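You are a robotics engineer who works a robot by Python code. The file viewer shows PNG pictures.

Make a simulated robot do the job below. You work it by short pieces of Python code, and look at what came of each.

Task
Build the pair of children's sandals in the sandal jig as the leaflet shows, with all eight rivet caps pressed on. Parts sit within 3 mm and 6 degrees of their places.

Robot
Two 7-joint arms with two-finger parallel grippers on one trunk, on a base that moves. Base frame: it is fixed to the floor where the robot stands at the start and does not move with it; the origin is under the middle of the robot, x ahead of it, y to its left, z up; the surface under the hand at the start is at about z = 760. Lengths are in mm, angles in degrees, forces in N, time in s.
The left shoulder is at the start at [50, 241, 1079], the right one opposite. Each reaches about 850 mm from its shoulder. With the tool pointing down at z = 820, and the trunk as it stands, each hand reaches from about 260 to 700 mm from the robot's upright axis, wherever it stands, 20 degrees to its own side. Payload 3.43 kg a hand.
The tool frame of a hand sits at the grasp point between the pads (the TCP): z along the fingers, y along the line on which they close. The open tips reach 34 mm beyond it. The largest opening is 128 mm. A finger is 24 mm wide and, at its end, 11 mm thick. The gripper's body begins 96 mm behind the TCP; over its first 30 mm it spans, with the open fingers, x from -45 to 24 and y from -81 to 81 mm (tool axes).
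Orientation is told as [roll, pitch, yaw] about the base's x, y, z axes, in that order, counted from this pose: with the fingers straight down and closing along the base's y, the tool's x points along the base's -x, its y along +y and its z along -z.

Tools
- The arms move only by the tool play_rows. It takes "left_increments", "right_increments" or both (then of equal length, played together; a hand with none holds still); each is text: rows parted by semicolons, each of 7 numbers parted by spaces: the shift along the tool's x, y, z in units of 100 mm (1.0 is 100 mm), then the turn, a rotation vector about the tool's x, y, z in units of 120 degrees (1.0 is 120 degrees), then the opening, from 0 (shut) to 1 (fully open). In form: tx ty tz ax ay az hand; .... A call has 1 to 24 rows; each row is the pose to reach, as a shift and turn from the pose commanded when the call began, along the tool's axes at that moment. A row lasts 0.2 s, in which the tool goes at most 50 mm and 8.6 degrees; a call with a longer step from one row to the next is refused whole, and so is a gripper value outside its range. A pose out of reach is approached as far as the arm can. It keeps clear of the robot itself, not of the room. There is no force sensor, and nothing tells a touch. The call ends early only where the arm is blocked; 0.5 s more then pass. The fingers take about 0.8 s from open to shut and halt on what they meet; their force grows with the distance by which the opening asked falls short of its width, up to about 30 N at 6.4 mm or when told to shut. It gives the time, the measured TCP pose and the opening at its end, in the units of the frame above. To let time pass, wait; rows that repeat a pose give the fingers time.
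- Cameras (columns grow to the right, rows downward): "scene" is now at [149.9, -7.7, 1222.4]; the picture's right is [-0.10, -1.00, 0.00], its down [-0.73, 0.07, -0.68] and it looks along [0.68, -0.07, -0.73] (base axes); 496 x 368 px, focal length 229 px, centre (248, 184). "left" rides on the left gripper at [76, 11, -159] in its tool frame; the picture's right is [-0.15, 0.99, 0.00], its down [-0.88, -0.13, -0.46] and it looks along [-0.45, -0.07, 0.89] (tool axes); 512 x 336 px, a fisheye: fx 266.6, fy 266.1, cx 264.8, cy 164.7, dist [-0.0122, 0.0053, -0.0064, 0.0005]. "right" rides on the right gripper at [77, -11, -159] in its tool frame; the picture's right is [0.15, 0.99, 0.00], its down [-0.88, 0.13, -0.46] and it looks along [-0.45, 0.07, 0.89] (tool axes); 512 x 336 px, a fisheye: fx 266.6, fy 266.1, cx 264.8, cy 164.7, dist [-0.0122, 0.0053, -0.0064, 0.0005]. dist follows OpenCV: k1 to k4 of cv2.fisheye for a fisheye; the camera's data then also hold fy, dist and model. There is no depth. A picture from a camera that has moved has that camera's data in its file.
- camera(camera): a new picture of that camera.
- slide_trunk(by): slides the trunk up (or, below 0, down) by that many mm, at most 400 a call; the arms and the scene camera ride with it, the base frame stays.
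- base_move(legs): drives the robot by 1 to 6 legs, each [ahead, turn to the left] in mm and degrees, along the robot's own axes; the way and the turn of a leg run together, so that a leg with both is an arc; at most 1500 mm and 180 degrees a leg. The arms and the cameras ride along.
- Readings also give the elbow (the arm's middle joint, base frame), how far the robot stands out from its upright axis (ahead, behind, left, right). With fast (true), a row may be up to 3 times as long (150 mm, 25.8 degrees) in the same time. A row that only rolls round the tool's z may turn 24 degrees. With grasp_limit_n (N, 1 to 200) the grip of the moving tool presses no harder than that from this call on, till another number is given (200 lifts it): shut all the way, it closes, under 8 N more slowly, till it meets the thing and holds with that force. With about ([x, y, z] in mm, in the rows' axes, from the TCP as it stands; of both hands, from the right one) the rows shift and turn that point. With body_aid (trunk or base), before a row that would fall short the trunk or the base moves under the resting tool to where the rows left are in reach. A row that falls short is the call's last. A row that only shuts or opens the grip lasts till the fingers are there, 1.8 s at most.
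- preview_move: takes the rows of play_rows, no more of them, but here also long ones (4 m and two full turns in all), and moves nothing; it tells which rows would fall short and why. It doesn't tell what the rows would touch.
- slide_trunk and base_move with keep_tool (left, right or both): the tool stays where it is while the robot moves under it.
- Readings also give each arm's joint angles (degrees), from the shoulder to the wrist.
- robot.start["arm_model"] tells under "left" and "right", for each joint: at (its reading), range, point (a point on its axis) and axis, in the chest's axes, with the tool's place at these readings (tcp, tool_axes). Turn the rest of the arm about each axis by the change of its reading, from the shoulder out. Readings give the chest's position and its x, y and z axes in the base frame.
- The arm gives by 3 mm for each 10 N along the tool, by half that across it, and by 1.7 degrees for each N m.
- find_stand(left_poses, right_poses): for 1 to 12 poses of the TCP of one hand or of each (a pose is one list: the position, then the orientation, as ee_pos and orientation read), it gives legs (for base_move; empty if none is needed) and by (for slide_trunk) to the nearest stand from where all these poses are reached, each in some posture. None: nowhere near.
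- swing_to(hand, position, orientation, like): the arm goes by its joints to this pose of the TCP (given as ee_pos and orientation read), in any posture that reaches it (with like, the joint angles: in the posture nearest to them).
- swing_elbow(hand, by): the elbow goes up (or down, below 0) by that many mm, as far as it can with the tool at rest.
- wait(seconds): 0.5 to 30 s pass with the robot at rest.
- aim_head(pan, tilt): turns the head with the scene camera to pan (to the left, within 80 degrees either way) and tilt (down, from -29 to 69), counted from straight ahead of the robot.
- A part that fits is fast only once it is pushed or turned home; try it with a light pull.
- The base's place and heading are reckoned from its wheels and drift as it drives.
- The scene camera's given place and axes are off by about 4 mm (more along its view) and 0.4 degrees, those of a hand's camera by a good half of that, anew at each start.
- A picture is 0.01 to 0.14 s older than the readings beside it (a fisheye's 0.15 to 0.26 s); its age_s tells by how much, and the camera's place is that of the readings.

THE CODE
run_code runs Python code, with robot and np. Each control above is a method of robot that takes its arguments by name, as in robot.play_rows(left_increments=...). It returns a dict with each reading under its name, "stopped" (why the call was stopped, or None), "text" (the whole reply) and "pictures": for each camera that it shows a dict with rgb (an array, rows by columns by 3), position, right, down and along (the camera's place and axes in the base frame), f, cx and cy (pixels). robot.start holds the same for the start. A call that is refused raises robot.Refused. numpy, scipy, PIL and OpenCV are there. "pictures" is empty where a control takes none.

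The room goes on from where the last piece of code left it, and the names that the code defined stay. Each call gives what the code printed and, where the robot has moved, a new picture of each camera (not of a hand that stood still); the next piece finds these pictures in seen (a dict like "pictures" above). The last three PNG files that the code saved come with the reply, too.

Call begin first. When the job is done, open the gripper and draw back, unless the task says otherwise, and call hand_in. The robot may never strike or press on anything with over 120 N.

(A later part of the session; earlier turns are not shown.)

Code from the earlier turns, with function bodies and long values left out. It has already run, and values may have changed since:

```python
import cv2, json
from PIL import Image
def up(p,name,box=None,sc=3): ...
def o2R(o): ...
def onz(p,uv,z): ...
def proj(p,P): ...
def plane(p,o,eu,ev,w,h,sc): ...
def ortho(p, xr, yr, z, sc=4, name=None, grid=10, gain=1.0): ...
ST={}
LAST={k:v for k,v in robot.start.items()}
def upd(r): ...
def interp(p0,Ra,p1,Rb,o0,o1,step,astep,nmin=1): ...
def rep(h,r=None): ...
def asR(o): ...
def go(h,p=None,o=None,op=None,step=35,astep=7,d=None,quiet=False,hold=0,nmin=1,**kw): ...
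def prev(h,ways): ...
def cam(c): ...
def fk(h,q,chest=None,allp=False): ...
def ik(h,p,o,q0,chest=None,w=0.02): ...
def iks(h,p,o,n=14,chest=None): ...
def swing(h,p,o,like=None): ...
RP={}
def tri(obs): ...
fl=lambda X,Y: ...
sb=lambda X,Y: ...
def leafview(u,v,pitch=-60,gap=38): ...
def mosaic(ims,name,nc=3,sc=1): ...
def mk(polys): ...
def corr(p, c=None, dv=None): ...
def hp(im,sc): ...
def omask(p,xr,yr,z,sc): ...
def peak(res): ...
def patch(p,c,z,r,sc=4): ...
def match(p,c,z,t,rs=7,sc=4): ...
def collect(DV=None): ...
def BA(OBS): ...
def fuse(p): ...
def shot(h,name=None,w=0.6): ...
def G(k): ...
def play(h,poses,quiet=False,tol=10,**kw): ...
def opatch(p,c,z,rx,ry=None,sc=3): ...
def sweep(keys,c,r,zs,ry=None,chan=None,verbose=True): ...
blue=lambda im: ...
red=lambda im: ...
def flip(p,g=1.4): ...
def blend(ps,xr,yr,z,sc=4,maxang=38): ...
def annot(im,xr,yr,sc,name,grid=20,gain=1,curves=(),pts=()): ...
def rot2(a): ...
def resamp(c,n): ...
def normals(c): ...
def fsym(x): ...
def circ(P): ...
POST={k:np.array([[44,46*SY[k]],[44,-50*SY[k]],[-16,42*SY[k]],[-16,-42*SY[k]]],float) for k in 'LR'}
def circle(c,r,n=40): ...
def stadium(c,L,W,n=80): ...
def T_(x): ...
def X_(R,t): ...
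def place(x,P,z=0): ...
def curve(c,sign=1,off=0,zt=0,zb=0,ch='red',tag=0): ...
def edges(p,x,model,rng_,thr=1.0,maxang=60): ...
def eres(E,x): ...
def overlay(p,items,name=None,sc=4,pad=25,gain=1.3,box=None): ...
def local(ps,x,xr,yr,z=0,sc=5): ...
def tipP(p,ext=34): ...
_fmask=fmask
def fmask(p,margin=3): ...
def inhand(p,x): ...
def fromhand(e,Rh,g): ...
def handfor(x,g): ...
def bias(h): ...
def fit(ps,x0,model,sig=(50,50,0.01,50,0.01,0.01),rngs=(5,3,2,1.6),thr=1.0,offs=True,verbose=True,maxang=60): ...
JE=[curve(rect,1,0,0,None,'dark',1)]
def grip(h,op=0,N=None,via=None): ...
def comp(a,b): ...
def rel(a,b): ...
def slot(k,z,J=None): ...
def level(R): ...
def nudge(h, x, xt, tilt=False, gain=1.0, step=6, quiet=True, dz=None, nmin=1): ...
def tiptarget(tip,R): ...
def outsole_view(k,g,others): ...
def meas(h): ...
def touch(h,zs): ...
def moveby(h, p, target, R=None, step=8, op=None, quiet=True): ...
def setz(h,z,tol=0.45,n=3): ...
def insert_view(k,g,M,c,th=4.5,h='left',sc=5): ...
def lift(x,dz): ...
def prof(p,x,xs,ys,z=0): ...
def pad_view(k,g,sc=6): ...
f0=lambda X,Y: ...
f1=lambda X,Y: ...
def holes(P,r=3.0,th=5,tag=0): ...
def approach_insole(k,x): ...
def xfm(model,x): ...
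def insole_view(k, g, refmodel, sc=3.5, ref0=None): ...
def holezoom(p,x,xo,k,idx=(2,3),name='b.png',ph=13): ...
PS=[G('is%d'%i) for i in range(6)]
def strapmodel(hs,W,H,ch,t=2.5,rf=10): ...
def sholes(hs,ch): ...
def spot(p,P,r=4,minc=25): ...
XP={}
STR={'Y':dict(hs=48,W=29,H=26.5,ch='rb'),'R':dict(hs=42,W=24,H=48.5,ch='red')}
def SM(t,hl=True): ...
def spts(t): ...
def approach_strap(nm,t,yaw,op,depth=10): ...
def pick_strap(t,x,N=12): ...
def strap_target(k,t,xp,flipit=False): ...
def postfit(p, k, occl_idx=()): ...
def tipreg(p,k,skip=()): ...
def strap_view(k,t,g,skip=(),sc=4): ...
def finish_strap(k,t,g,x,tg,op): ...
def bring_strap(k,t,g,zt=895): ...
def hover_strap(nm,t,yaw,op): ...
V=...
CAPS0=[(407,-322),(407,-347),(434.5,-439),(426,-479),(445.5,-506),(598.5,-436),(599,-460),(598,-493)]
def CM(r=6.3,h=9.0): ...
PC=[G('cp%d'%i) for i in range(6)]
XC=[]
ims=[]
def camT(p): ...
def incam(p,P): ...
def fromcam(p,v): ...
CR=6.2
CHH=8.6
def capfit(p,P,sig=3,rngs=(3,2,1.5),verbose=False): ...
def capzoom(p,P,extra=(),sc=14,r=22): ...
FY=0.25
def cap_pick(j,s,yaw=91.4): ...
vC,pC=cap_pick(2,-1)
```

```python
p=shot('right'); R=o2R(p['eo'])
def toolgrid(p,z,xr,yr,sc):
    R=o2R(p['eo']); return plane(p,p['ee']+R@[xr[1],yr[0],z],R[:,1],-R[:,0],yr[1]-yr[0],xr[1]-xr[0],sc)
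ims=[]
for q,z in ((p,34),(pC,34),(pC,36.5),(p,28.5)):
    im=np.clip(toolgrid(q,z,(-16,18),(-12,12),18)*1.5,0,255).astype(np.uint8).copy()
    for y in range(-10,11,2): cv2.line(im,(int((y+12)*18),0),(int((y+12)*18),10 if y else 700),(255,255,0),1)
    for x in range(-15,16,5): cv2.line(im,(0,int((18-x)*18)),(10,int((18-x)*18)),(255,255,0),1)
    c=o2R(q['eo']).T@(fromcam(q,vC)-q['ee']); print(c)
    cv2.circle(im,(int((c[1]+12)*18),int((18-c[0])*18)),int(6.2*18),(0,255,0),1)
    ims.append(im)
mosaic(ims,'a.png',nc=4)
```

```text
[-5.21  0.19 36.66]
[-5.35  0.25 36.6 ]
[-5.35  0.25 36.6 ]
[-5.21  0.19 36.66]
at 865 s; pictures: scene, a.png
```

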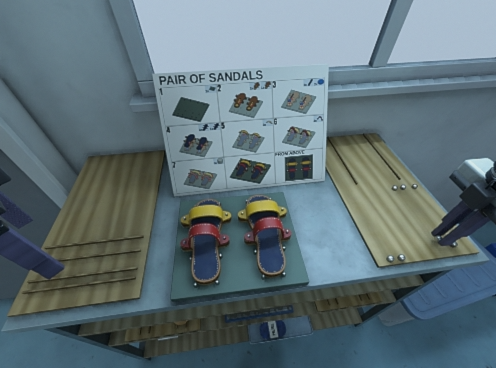

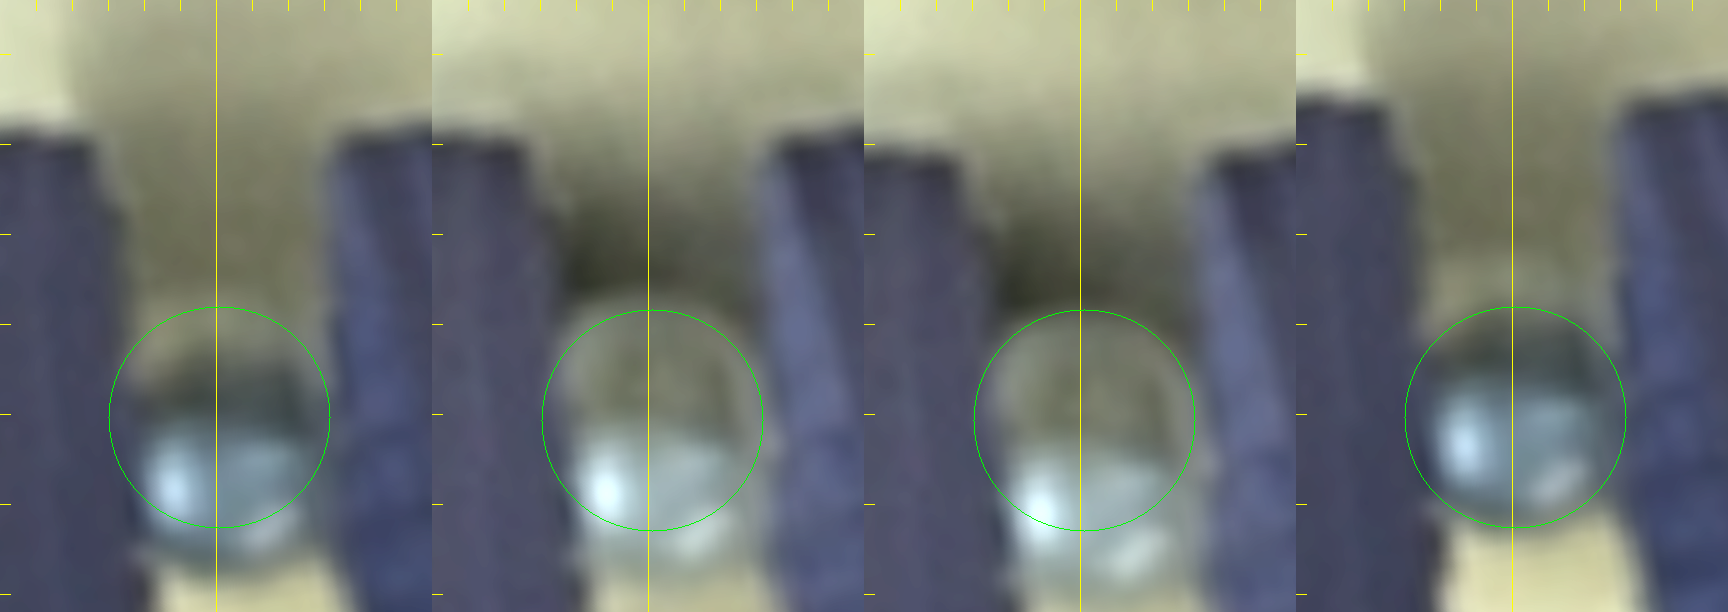

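```python
ZF=796.8
def strapocc():
    out=[]
    for k in 'LR':
        for t in 'YR':
            s=STR[t]; tg=strap_target(k,t,XP[k]); a=s['hs']-9.5
            ys=np.linspace(-a,a,13); P=np.array([[sx*s['W']/2,y,z] for sx in (1,-1) for y in ys for z in (0,s['H']*np.sqrt(max(0,1-(y/a)**2)))])
            out.append(place(tg,P))
    return out
def reg(p,k):
    oc=[]
    for P in strapocc():
        q=proj(p,P).astype(np.float32); idx=cv2.convexHull(q,returnPoints=False)[:,0]; oc.append(P[idx])
    q=dict(p,occl=oc); xb=postfit(q,k); return xb,len(fit.e)
def cap_view(k,i,v,doff=None,name='a.png',tag=''):
    p=shot('right'); C=fromcam(p,v); xb,n_=reg(p,k); Pb=place(xb,POST[k][[i]])[0]
    sp=None
    if doff is None:
        p0=dict(p,open=60.); c=proj(p,Pb)[0]; u,w=int(round(c[0])),int(round(c[1])); r=3
        g=p['rgb'][w-r-3:w+r+4,u-r-3:u+r+4,2].astype(np.float32); g=cv2.GaussianBlur(g,(0,0),0.8)-cv2.GaussianBlur(g,(0,0),2.5)
        a,b,s=peak(g[2:-2,2:-2].copy()); sp=onz(p,[u-r-1+a,w-r-1+b],Pb[2]); doff=sp-Pb; print('spot',doff,'strength %.0f'%s)
    P=Pb+doff; Ps=place(XP[k],POST[k][[i]])[0]
    print(tag,'cap-post',C-P,'cap-stored',C-Ps,'n',n_,'dz %.1f'%(p['ee'][2]-ST['right']['p'][2]),'ee',p['ee'],'open',p['open'])
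    im=capzoom(p,C,[np.c_[circle(P[:2],1.5,12),np.full(12,P[2])],np.c_[circle(P[:2],10,30),np.full(30,P[2]-6.2)]],sc=10,r=32)
    cap_view.ims.append(im); mosaic(cap_view.ims[-3:],name)
    return p,C,P,doff
def cap_bring(k,i,v,pC):
    cap_view.ims=[]
    Ps=place(XP[k],POST[k][[i]])[0]; off=fromcam(pC,v)-pC['ee']
    go('right',[*ST['right']['p'][:2],900],quiet=True)
    go('right',[*(Ps-off)[:2],900],quiet=True)
    go('right',Ps-off+[0,0,27],step=12,quiet=True)
    return cap_view(k,i,v,tag='high')
p,C,P,doff=cap_bring('R',0,vC,pC)
```

```text
spot [-0.39 -0.12  0.  ] strength 26
high cap-post [-0.82 -0.11 25.41] cap-stored [-0.71 -0.79 25.4 ] n 41 dz -1.6 ee [ 537.45 -119.63  865.03] open 11.4
at 870 s; pictures: scene, right, a.png
```

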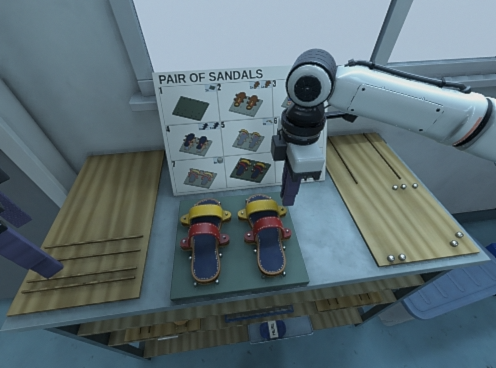

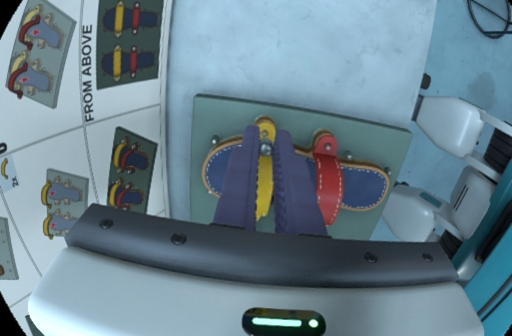

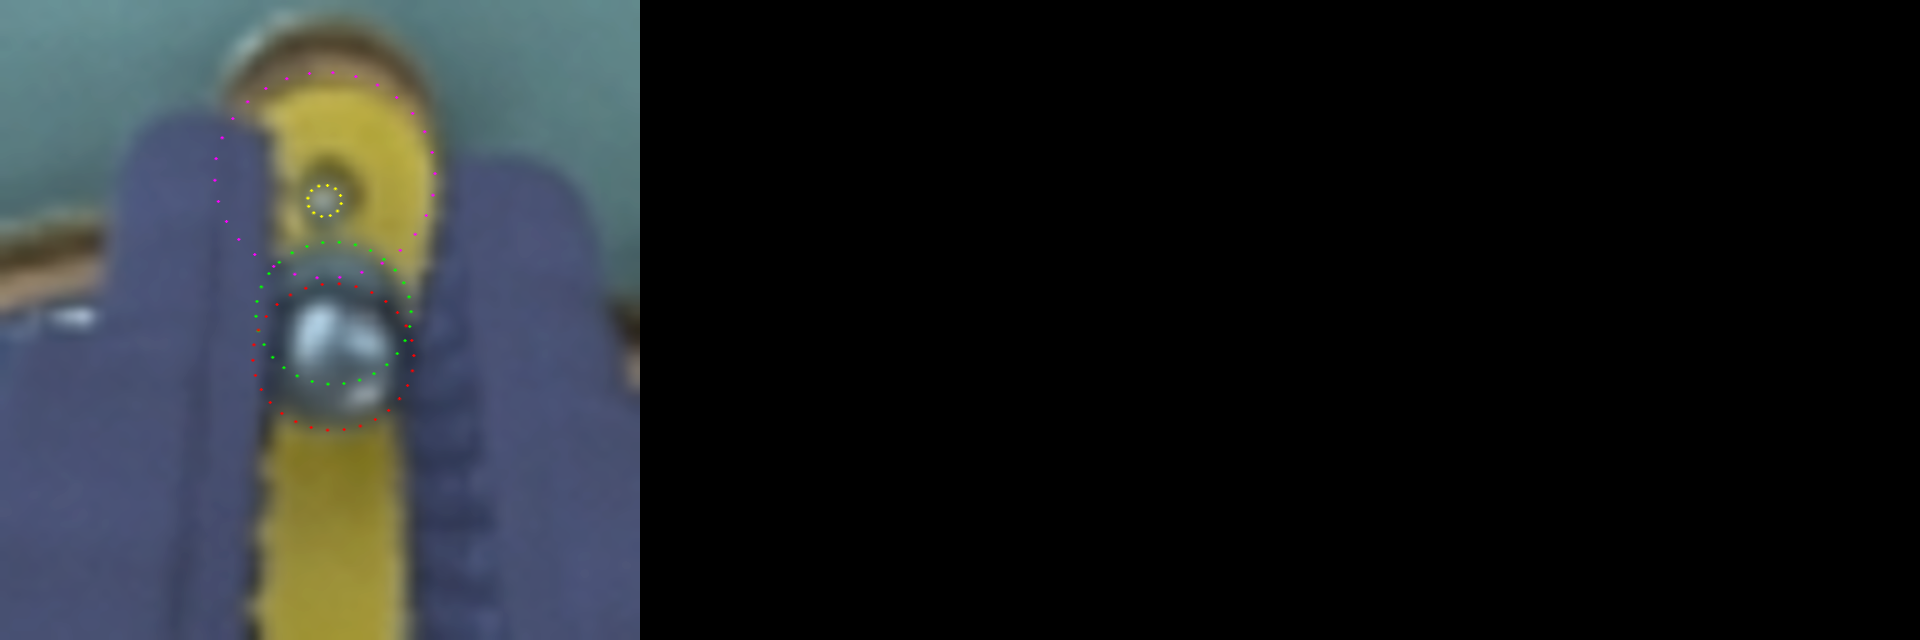

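```python
PIN0=[(577.5,95),(580,36),(582,-32),(582,-92),(441,97),(442,35),(443.5,-38.5),(446,-101),(387,84),(388,42),(390,-48.5),(391.5,-90.5)]
PINS=[]
for c in PIN0:
    P=np.array([c[0]+0.7,c[1]-0.3,788.])
    obs=[(q,spot(q,P,4)) for q in PS+[G('os%d'%j) for j in range(6)]]
    obs=[o for o in obs if o[1] is not None and np.linalg.norm(o[0]['position'][:2]-P[:2])<170]
    X,e=tri(obs); keep=[o for o,ee in zip(obs,e) if ee<1.6]
    if len(keep)>2: X,e=tri(keep)
    print(X,len(keep),end=' | '); PINS.append(X)
PINS=np.array(PINS); zp=np.median(PINS[:,2]); print(zp)
CAPPED=set()
def spot2(p,P,m,r=3,minc=12):
    c=proj(p,P)[0]; u,v=int(round(c[0])),int(round(c[1]))
    if not(r+3<u<512-r-4 and r+3<v<336-r-4) or m[v,u]==0: return None
    g=p['rgb'][v-r-3:v+r+4,u-r-3:u+r+4,2].astype(np.float32); g=cv2.GaussianBlur(g,(0,0),0.8)-cv2.GaussianBlur(g,(0,0),2.5)
    a,b,s=peak(g[2:-2,2:-2].copy())
    return None if s<minc else onz(p,[u-r-1+a,v-r-1+b],P[2])
def marks(p,skip):
    oc=[]
    for P in strapocc():
        q=proj(p,P).astype(np.float32); oc.append(P[cv2.convexHull(q,returnPoints=False)[:,0]])
    m=_fmask(p,2)
    for P in oc: cv2.fillPoly(m,[proj(p,P).astype(np.int32)],0)
    out={}
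    for j,P in enumerate(PINS):
        s=spot2(p,np.r_[P[:2],zp],m)
        if s is not None and np.linalg.norm(s[:2]-P[:2])<2.5: out[j]=s
    for k in 'LR':
        for i in range(4):
            if (k,i) in CAPPED or (k,i)==skip: continue
            P=place(XP[k],POST[k][[i]])[0]; s=spot2(p,P,m)
            if s is not None and np.linalg.norm(s[:2]-P[:2])<2.5: out[(k,i)]=s
    return out
REF={}
def cap_low(k,i,v,tag=''):
    p=shot('right'); C=fromcam(p,v); xb,n_=reg(p,k); Pb=place(xb,POST[k][[i]])[0]+REF['doff']
    mk_=marks(p,(k,i)); keys=[j for j in mk_ if j in REF['marks']]
    D=np.array([(mk_[j]-REF['marks'][j])[:2] for j in keys]).reshape(-1,2)
    if len(D):
        W=np.array([1/(80+np.linalg.norm(mk_[j][:2]-p['position'][:2]))**2 for j in keys]); W=W*(np.linalg.norm(D-np.median(D,0),axis=1)<0.9)+1e-12
        Pm=REF['P']+np.r_[(D*W[:,None]).sum(0)/W.sum(),0]
    else: Pm=Pb
    Ps=REF['Pstored']; P=0.55*Pm+0.3*Pb+0.15*Ps; P[2]=803
    print(tag,'cap-post',C-P,'| marks',(C-Pm)[:2],len(D),D.std(0) if len(D) else '','blue',(C-Pb)[:2],'stored',(C-Ps)[:2],'dz %.1f'%(p['ee'][2]-ST['right']['p'][2]),'z %.1f'%p['ee'][2])
    im=capzoom(p,C,[np.c_[circle(P[:2],1.5,12),np.full(12,P[2])],np.c_[circle(P[:2],10,30),np.full(30,P[2]-6.2)]],sc=9,r=32)
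    cap_view.ims.append(im); mosaic(cap_view.ims[-3:],'a.png')
    return p,C,P
def setref(p,k,i,P,doff):
    REF.update(P=P.copy(),doff=doff,marks=marks(p,(k,i)),Pstored=place(XP[k],POST[k][[i]])[0]); print('marks',list(REF['marks']))
def cap_align(k,i,v,p,C,P,h=2.0,tol=0.45):
    go('right',d=P+[0,0,h+2]-C,step=6,quiet=True)
    p,C,P=cap_low(k,i,v,'low')
    for it in range(4):
        e=P+[0,0,h]-C
        if np.hypot(*e[:2])<tol and it>0: break
        go('right',d=e*[0.75,0.75,1],step=3,quiet=True)
        p,C,P=cap_low(k,i,v,'low')
    return p,C,P
setref(p,'R',0,P,doff)
p,C,P=cap_align('R',0,vC,p,C,P)
```

```text
[577.99  95.48 789.92] 4 | [581.41  36.01 787.91] 7 | [582.41 -32.42 788.77] 6 | [582.98 -91.73 788.64] 4 | [442.05  96.31 788.72] 6 | [442.98  34.74 787.92] 10 | [445.01 -38.22 788.12] 12 | [447.19 -99.7  787.6 ] 8 | [384.35  81.73 774.87] 2 | [389.84  41.42 788.4 ] 6 | [391.98 -48.18 788.61] 6 | [392.65 -89.49 786.41] 3 | 788.2644969471157
marks [3, 7, 11, ('R', 2)]
STOPPED None []
right pos [400.5 -96.7 837.7] ori [-1.8, -0.2, 90.6] open 11.8 err [ 7.19 -1.23  7.52] J [76.6, 33.6, -81.7, 126.9, 79.7, -97.1, 1.2] elb [382.3, -396.3, 1037.9]
Traceback (most recent call last):
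  File "code97", line 61, in <module>
    p,C,P=cap_align('R',0,vC,p,C,P)
          ~~~~~~~~~^^^^^^^^^^^^^^^^
  File "code97", line 52, in cap_align
    go('right',d=P+[0,0,h+2]-C,step=6,quiet=True)
    ~~^^^^^^^^^^^^^^^^^^^^^^^^^^^^^^^^^^^^^^^^^^^
  File "code3", line 47, in go
    return play(h,ps,quiet=quiet,**kw)
  File "code21", line 12, in play
    print('STOPPED',r['stopped'],[l for l in r['text'].split('\n') if 'reach' in l or 'short' in l or 'block' in l]); rep(h); sync(h); raise RuntimeError('stopped')
                                                                                                                                       ^^^^^^^^^^^^^^^^^^^^^^^^^^^^^
RuntimeError: stopped
at 876 s; pictures: scene, right
```

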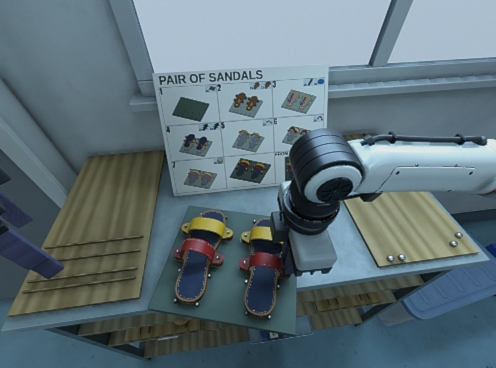

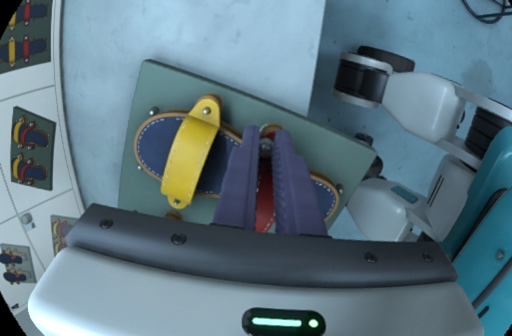

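```python
ST['right']['p']=np.array([400.5-7.19,-96.7+1.23,837.7-7.52]); ST['right']['R']=o2R([0,0,91.4])
pS=shot('scene','m_scene',w=0); pR=shot('right','m_right',w=0)
up(pS,'a.png',box=(130,160,400,360),sc=5)
up(pR,'b.png',box=(100,40,420,240),sc=4.5)
ortho(pS,(260,640),(-220,220),779,sc=3,name='c.png',grid=20,gain=1.2)
print(LAST['right_ee_pos'],LAST['right_orientation'],LAST['right_opening'])
```

```text
[400.5, -96.7, 837.7] [-1.8, -0.2, 90.6] 11.8
at 876 s; pictures: a.png, b.png, c.png
```

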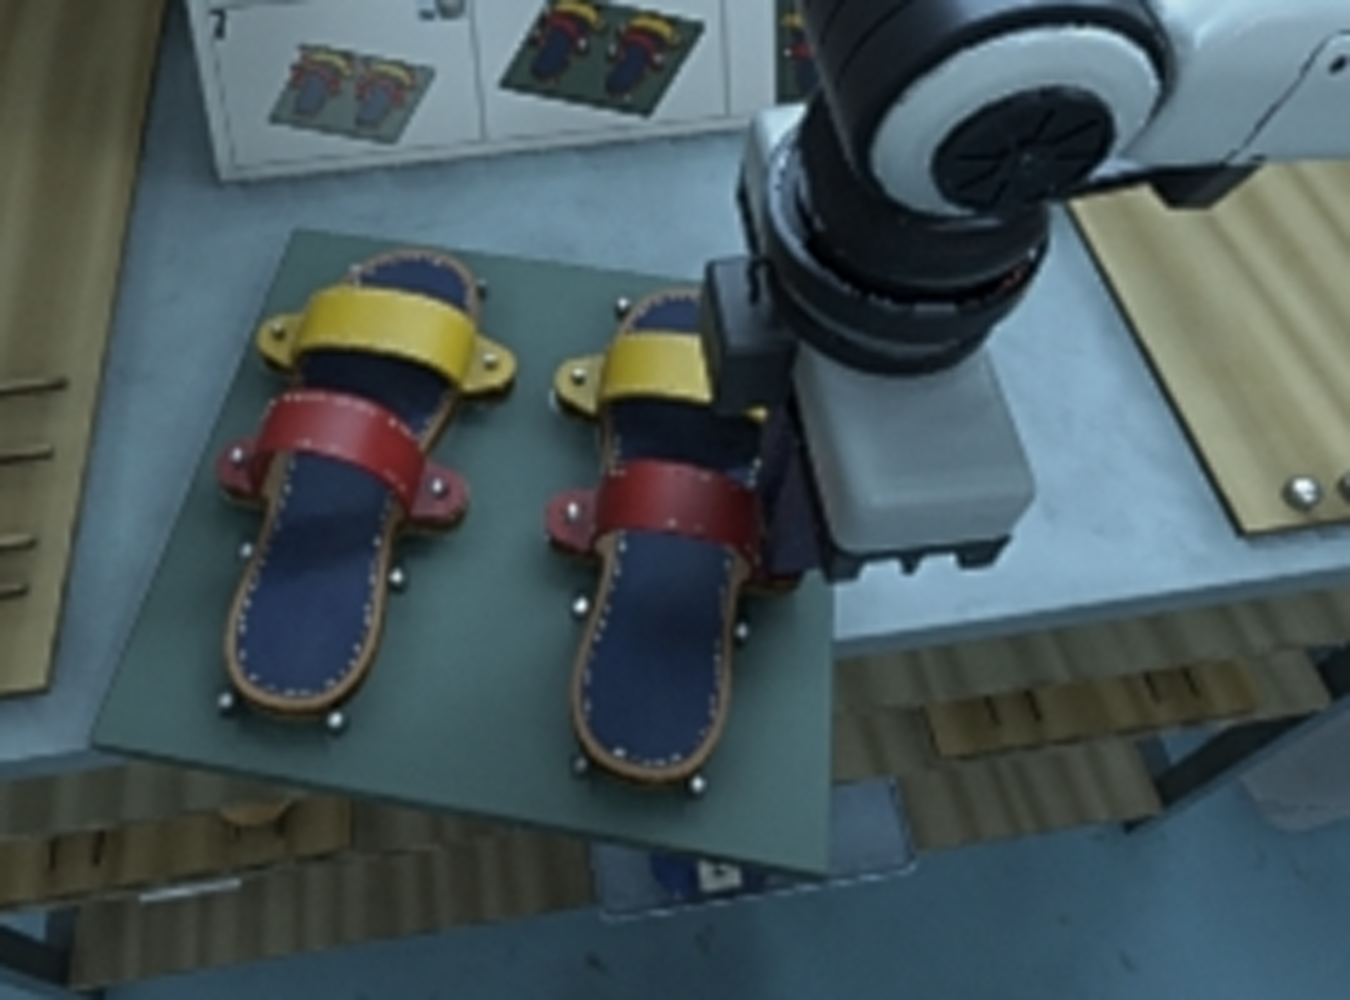

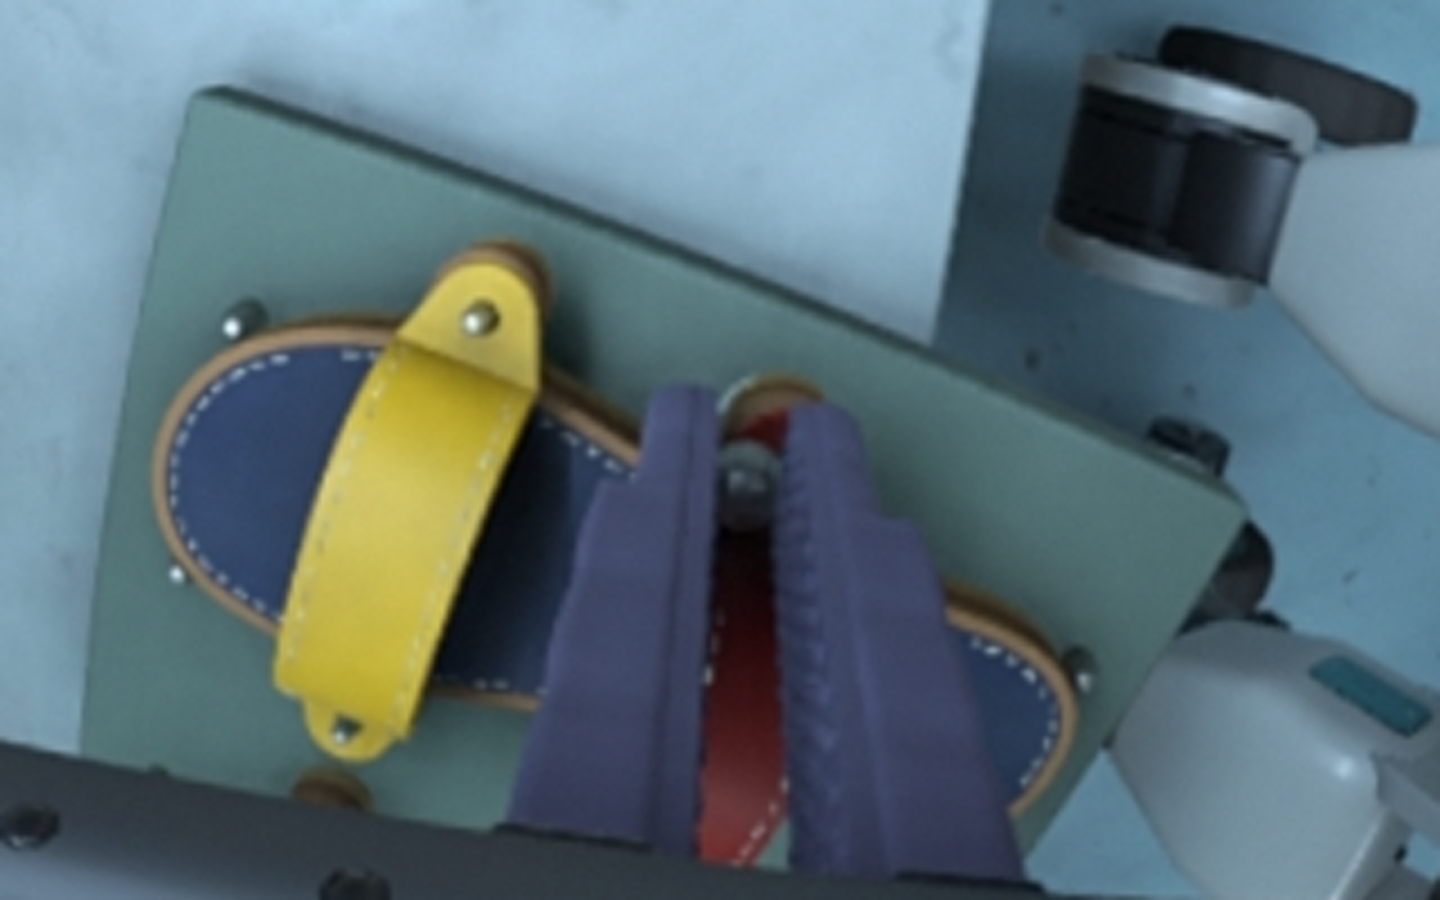

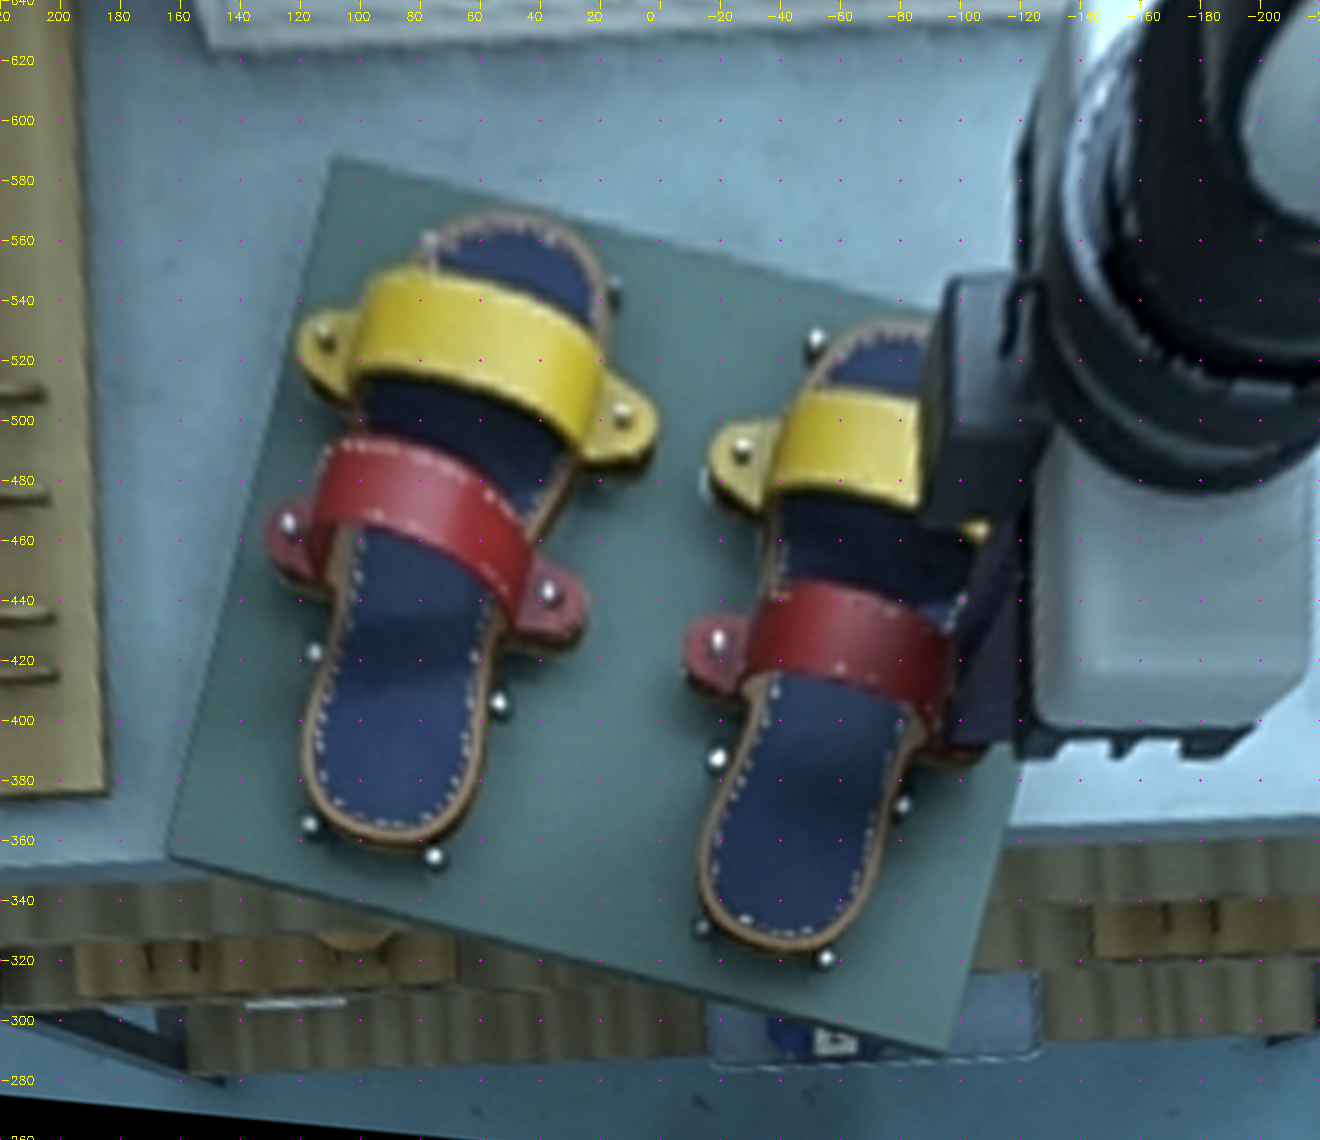

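```python
go('right',d=[7,-1,4],step=2)
go('right',d=[0,-1,6],step=2)
go('right',d=[0,-2,12],step=3)
go('right',d=[0,-3,45],step=10)
p=shot('right'); pS=shot('scene',w=0)
mosaic([capzoom(p,fromcam(p,vC))],'b.png',nc=1)
ortho(pS,(260,640),(-220,220),779,sc=3,name='c.png',grid=20,gain=1.2);
```

```text
right pos [400.8 -96.2 838.1] ori [-0.6, -0.3, 91.2] open 11.7 err [0.49 0.27 3.92] J [76.6, 33.8, -81.5, 125.8, 80.9, -96.9, -0.5] elb [380.9, -398.2, 1039.8]
right pos [400.7 -97.6 840.2] ori [-0.6, -0.2, 91.1] open 11.6 err [ 0.39 -0.13  0.02] J [76.8, 33.7, -81.3, 125.8, 81.3, -97.2, -0.5] elb [384.7, -393.8, 1039.2]
right pos [399.1 -99.3 851.8] ori [0.1, -0.2, 91.3] open 11.6 err [-1.21  0.17 -0.38] J [77.9, 33.9, -79.9, 125.9, 83.9, -98.2, -0.6] elb [385.5, -399.3, 1046.3]
right pos [ 398.9 -101.9  897.1] ori [0.1, -0.2, 91.3] open 11.6 err [-1.41  0.57 -0.08] J [83.5, 34.0, -77.5, 125.9, 91.0, -100.1, 0.2] elb [386.2, -400.3, 1078.8]
at 882 s; pictures: scene, right, b.png, c.png
```

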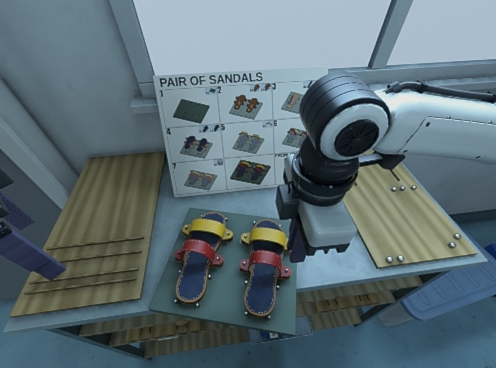

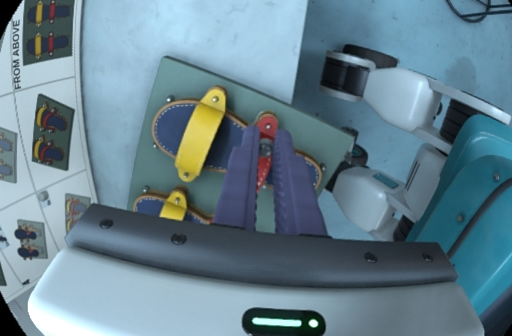

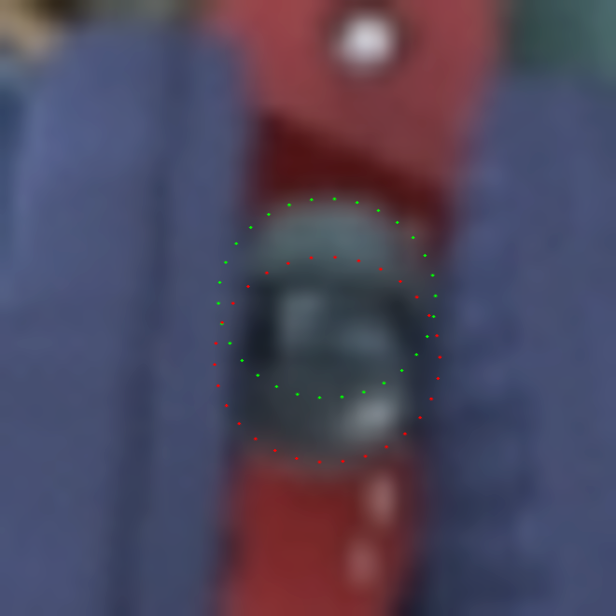

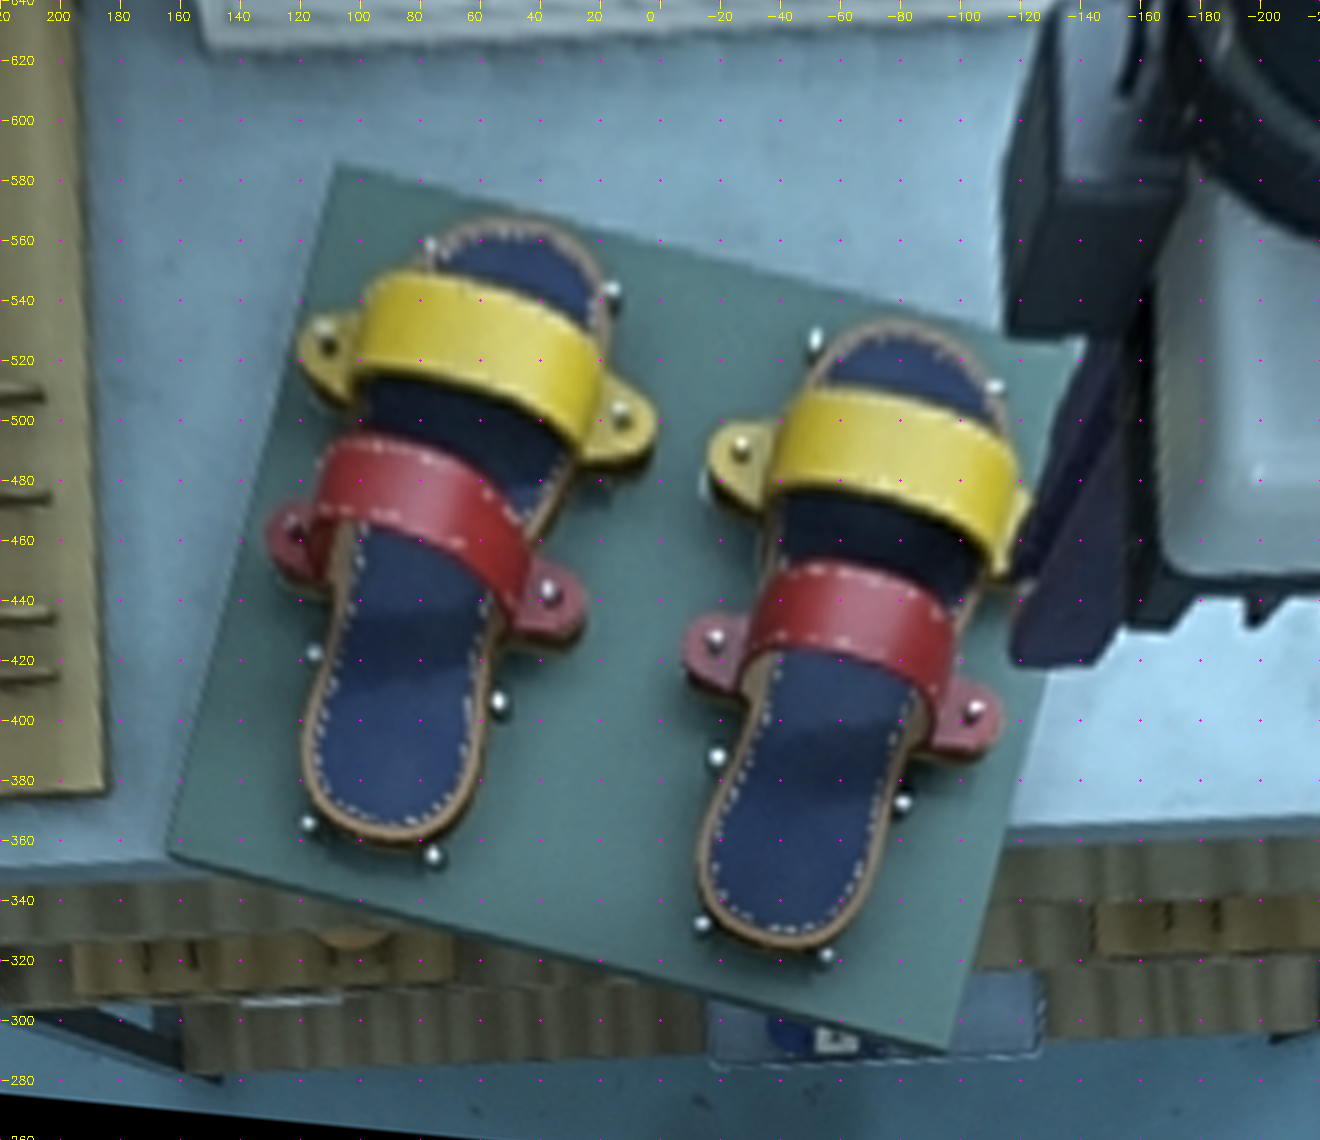

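```python
ps_=shot('scene')
up(ps_,'a.png',sc=2.5)
ortho(ps_,(240,700),(-330,300),779.5,sc=2,name='b.png',grid=50)
print(LAST['text'][:1500])
print(JE if len(str(JE))<600 else type(JE))
```

```text
Traceback (most recent call last):
  File "code103", line 5, in <module>
    print(LAST['text'][:1500])
          ~~~~^^^^^^^^
KeyError: 'text'
at 882 s; pictures: scene, a.png, b.png
```

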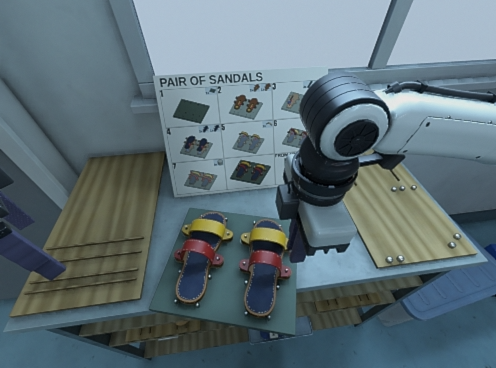

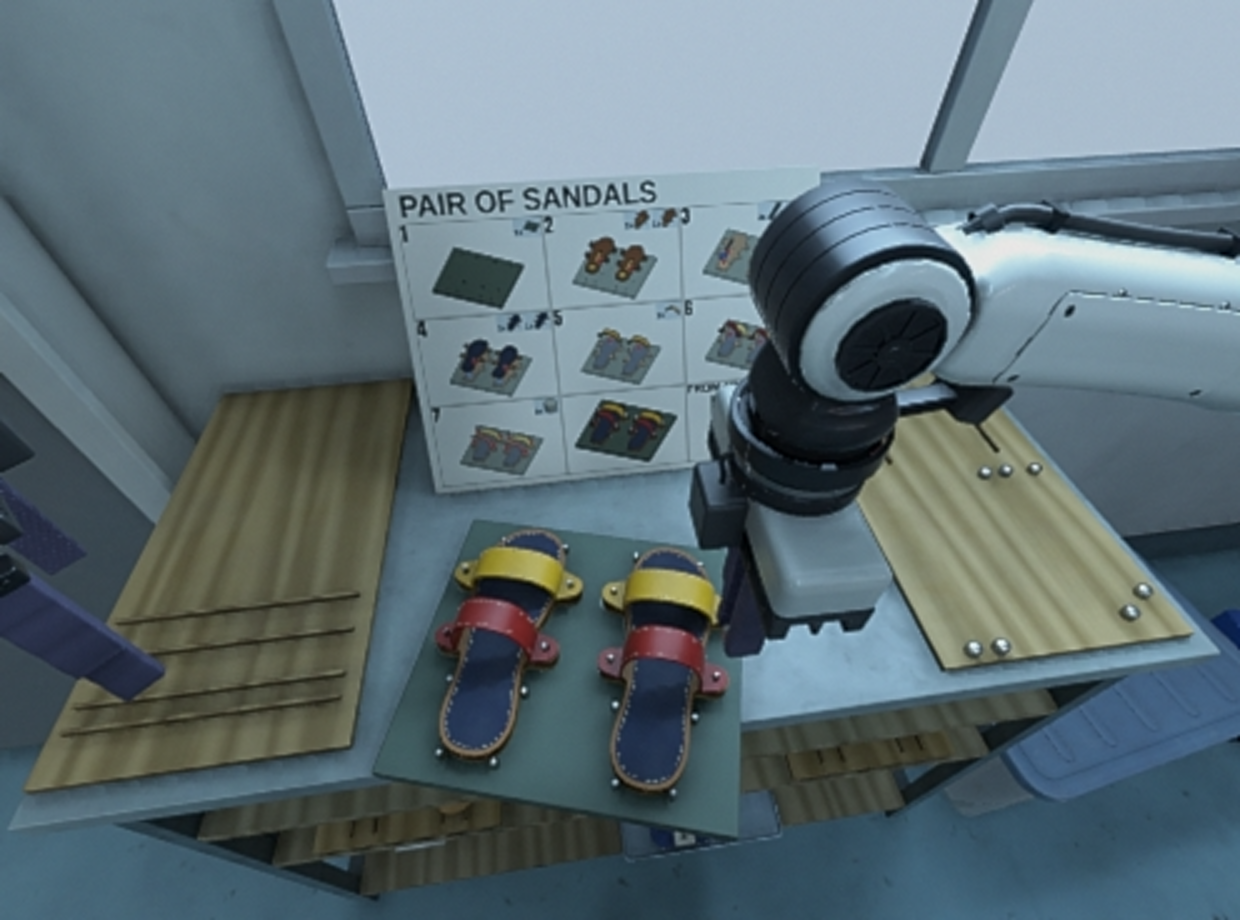

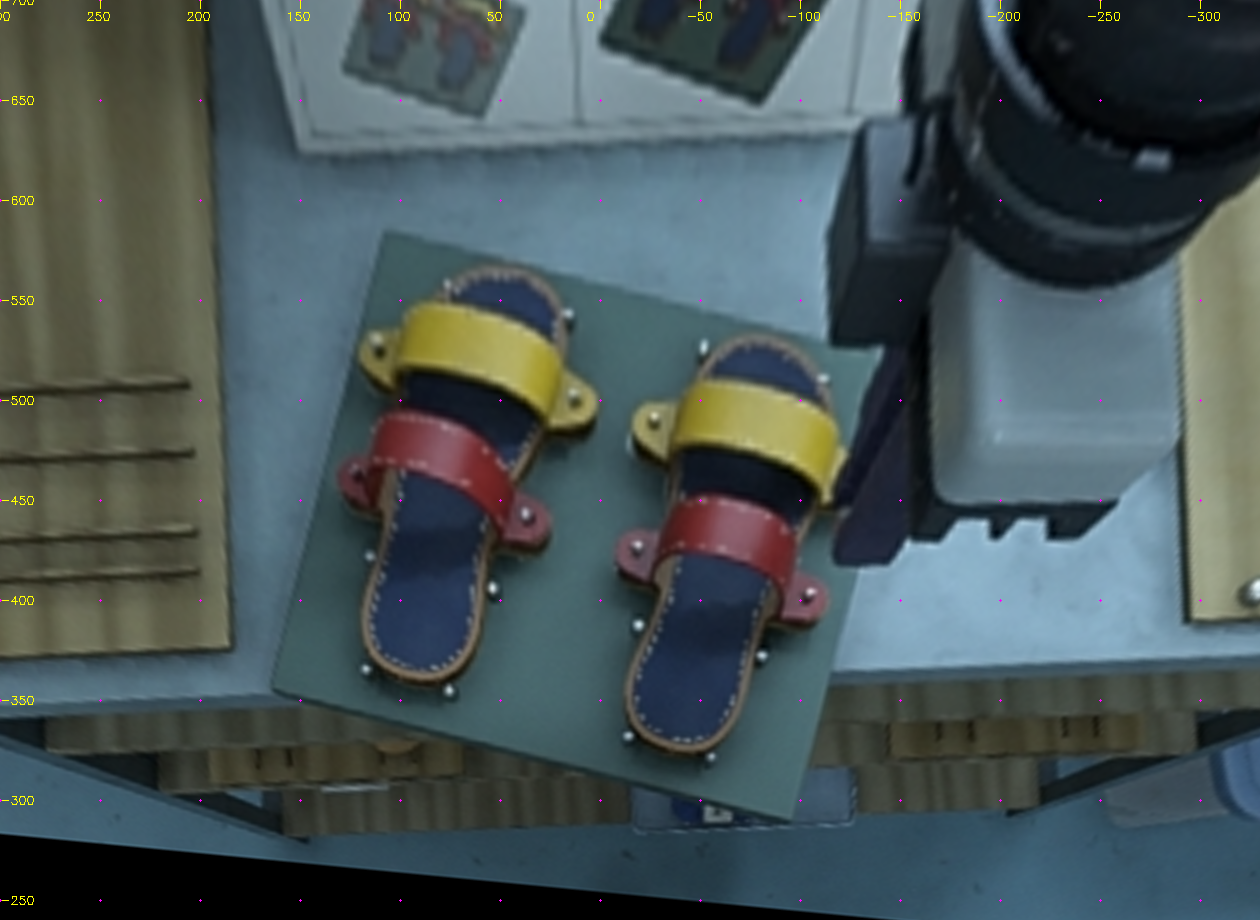

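```python
_play0=play
GUARD=dict(on=True)
def play(h,poses,quiet=False,tol=10,**kw):
    if GUARD['on']:
        pts=np.array([ST[h]['p']]+[q[0] for q in poses]); tot=0
        for a,b in zip(pts[:-1],pts[1:]):
            ins=lambda q:(260<q[0]<680 and -230<q[1]<220 and q[2]<885)
            if ins(a) or ins(b): tot+=np.hypot(*(b-a)[:2])
        if tot>7: raise RuntimeError('guard: low sideways move of %.1f mm'%tot)
    return _play0(h,poses,quiet=quiet,tol=tol,**kw)
def cap_back():
    off=fromcam(pC,vC)-pC['ee']; print(off, pC['ee'])
    tgt=pC['ee'].copy()
    go('right',[*ST['right']['p'][:2],905],quiet=True)
    go('right',[*tgt[:2],905],quiet=True)
    go('right',[*tgt[:2],822],step=15,quiet=True)
    q=shot('right'); z1=capzoom(q,fromcam(q,vC))
    q=setz('right',807.0,tol=0.6,n=3); z2=capzoom(q,fromcam(q,vC)); print(q['ee'],ST['right']['p'])
    mosaic([capzoom(pC,fromcam(pC,vC)),z1,z2],'a.png')
cap_back()
```

```text
[ -0.39   5.47 -36.58] [ 434.35 -445.48  806.18]
z 806.7431123671431
[ 432.14 -445.81  806.74] [ 434.35 -445.48  808.54]
at 892 s; pictures: scene, right, a.png
```

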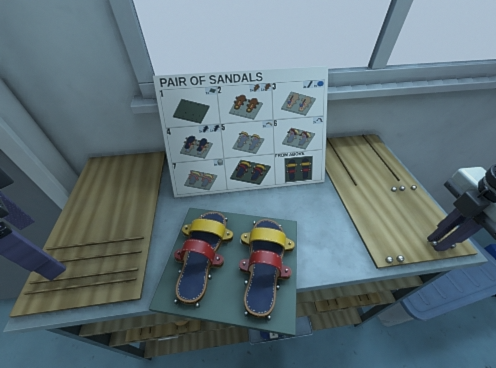

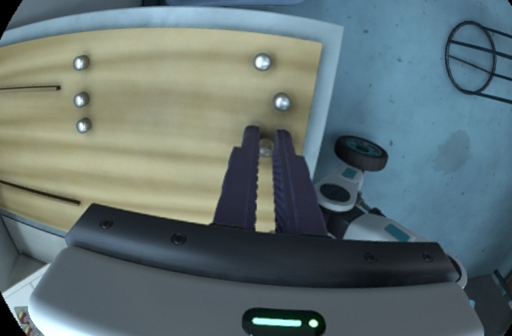

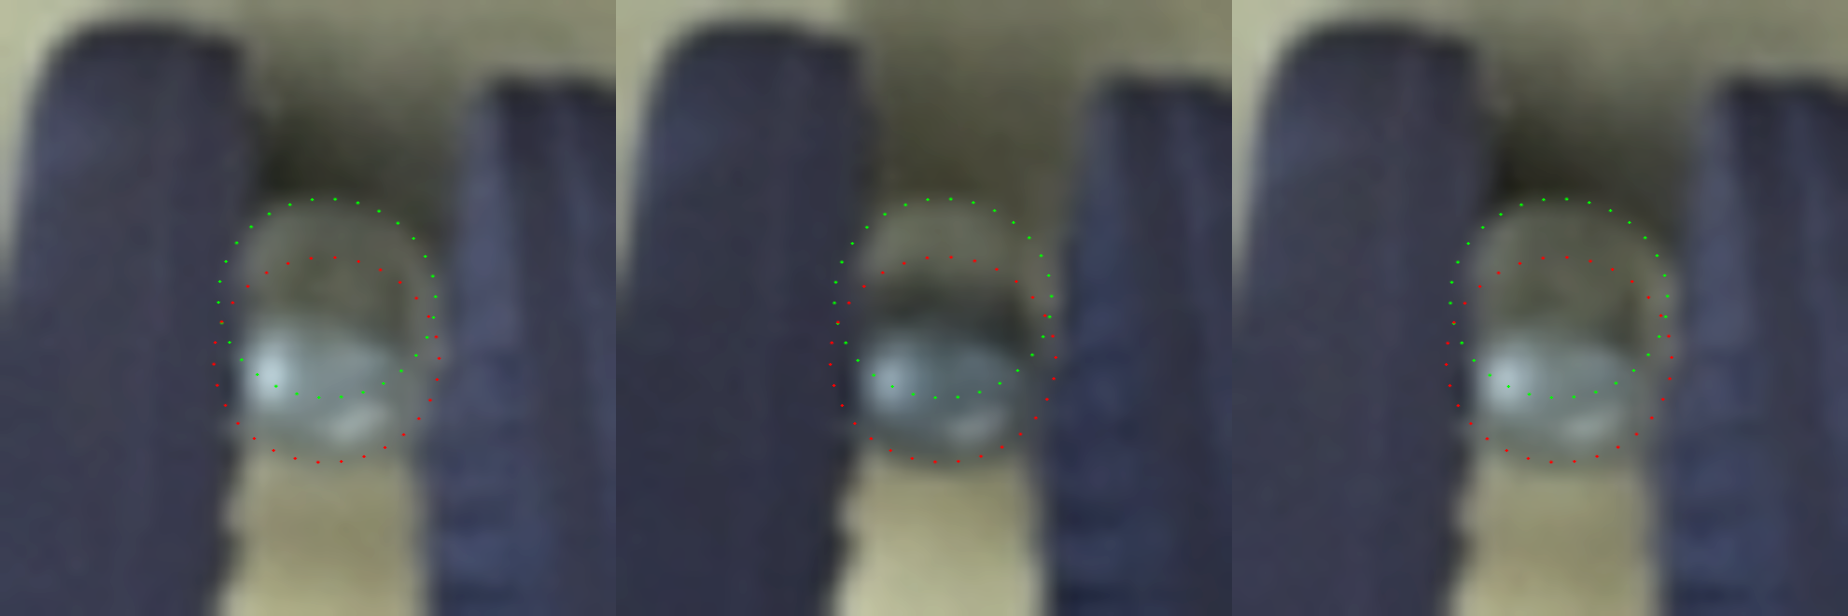

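```python
def _f():
    go('right',d=[0,0,-0.8],step=3,quiet=True)
    grip('right',24,200)
    go('right',d=[0,0,20],step=8,quiet=True)
    q=shot('right'); c=capfit(q,fromcam(pC,vC)+[-2,0,0]); print(c); XC[2]=np.r_[c[:2],769.6]
    Image.fromarray(capzoom(q,c)).save('a.png')
    go('right',[*ST['right']['p'][:2],905],quiet=True)
_f()
print({k:v for k,v in LAST.items() if k!='pictures'})
```

```text
right opening 24.7
[ 432.28 -440.47  769.6 ]
{'stopped': None, 't': 896.6, 'left_ee_pos': [440.0, 329.4, 919.5], 'left_orientation': [-0.1, 0.0, -45.0], 'left_opening': 127.7, 'left_joint angles': [109.0, 73.9, -100.9, 120.8, 98.3, -93.7, 1.5], 'left_elbow': [218.0, 533.8, 1134.6], 'right_ee_pos': [432.5, -445.8, 902.8], 'right_orientation': [0.1, -0.2, 91.3], 'right_opening': 24.7, 'right_joint angles': [72.2, 87.4, -64.9, 111.7, 92.2, -97.1, -67.0], 'right_elbow': [149.9, -551.5, 1104.4], 'trunk travel left (down, up)': [-275.0, 126.0], 'robot x, y, heading': [69.0, -6.0, 0.1], 'stands out': [436.0, 280.0, 598.0, 609.0], 'chest position': [70.9, 0.2, 1103.6], 'chest axes': [[1.0, 0.0003, 0.0], [-0.0003, 1.0, 0.0], [0.0, 0.0, 1.0]], 'head pan, tilt': [-5.5, 47.2], "left joints allow a turn about the tool's z of": [170.0, -170.0], "right joints allow a turn about the tool's z of": [240.0, -100.0], 'taken': '', 'right hand out of reach, approached as far as the arm can': "row 4 (row 4: the arm would meet the robot's body; short by 25.0 mm and 0.0 degrees)"}
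at 897 s; pictures: scene, right, a.png
```

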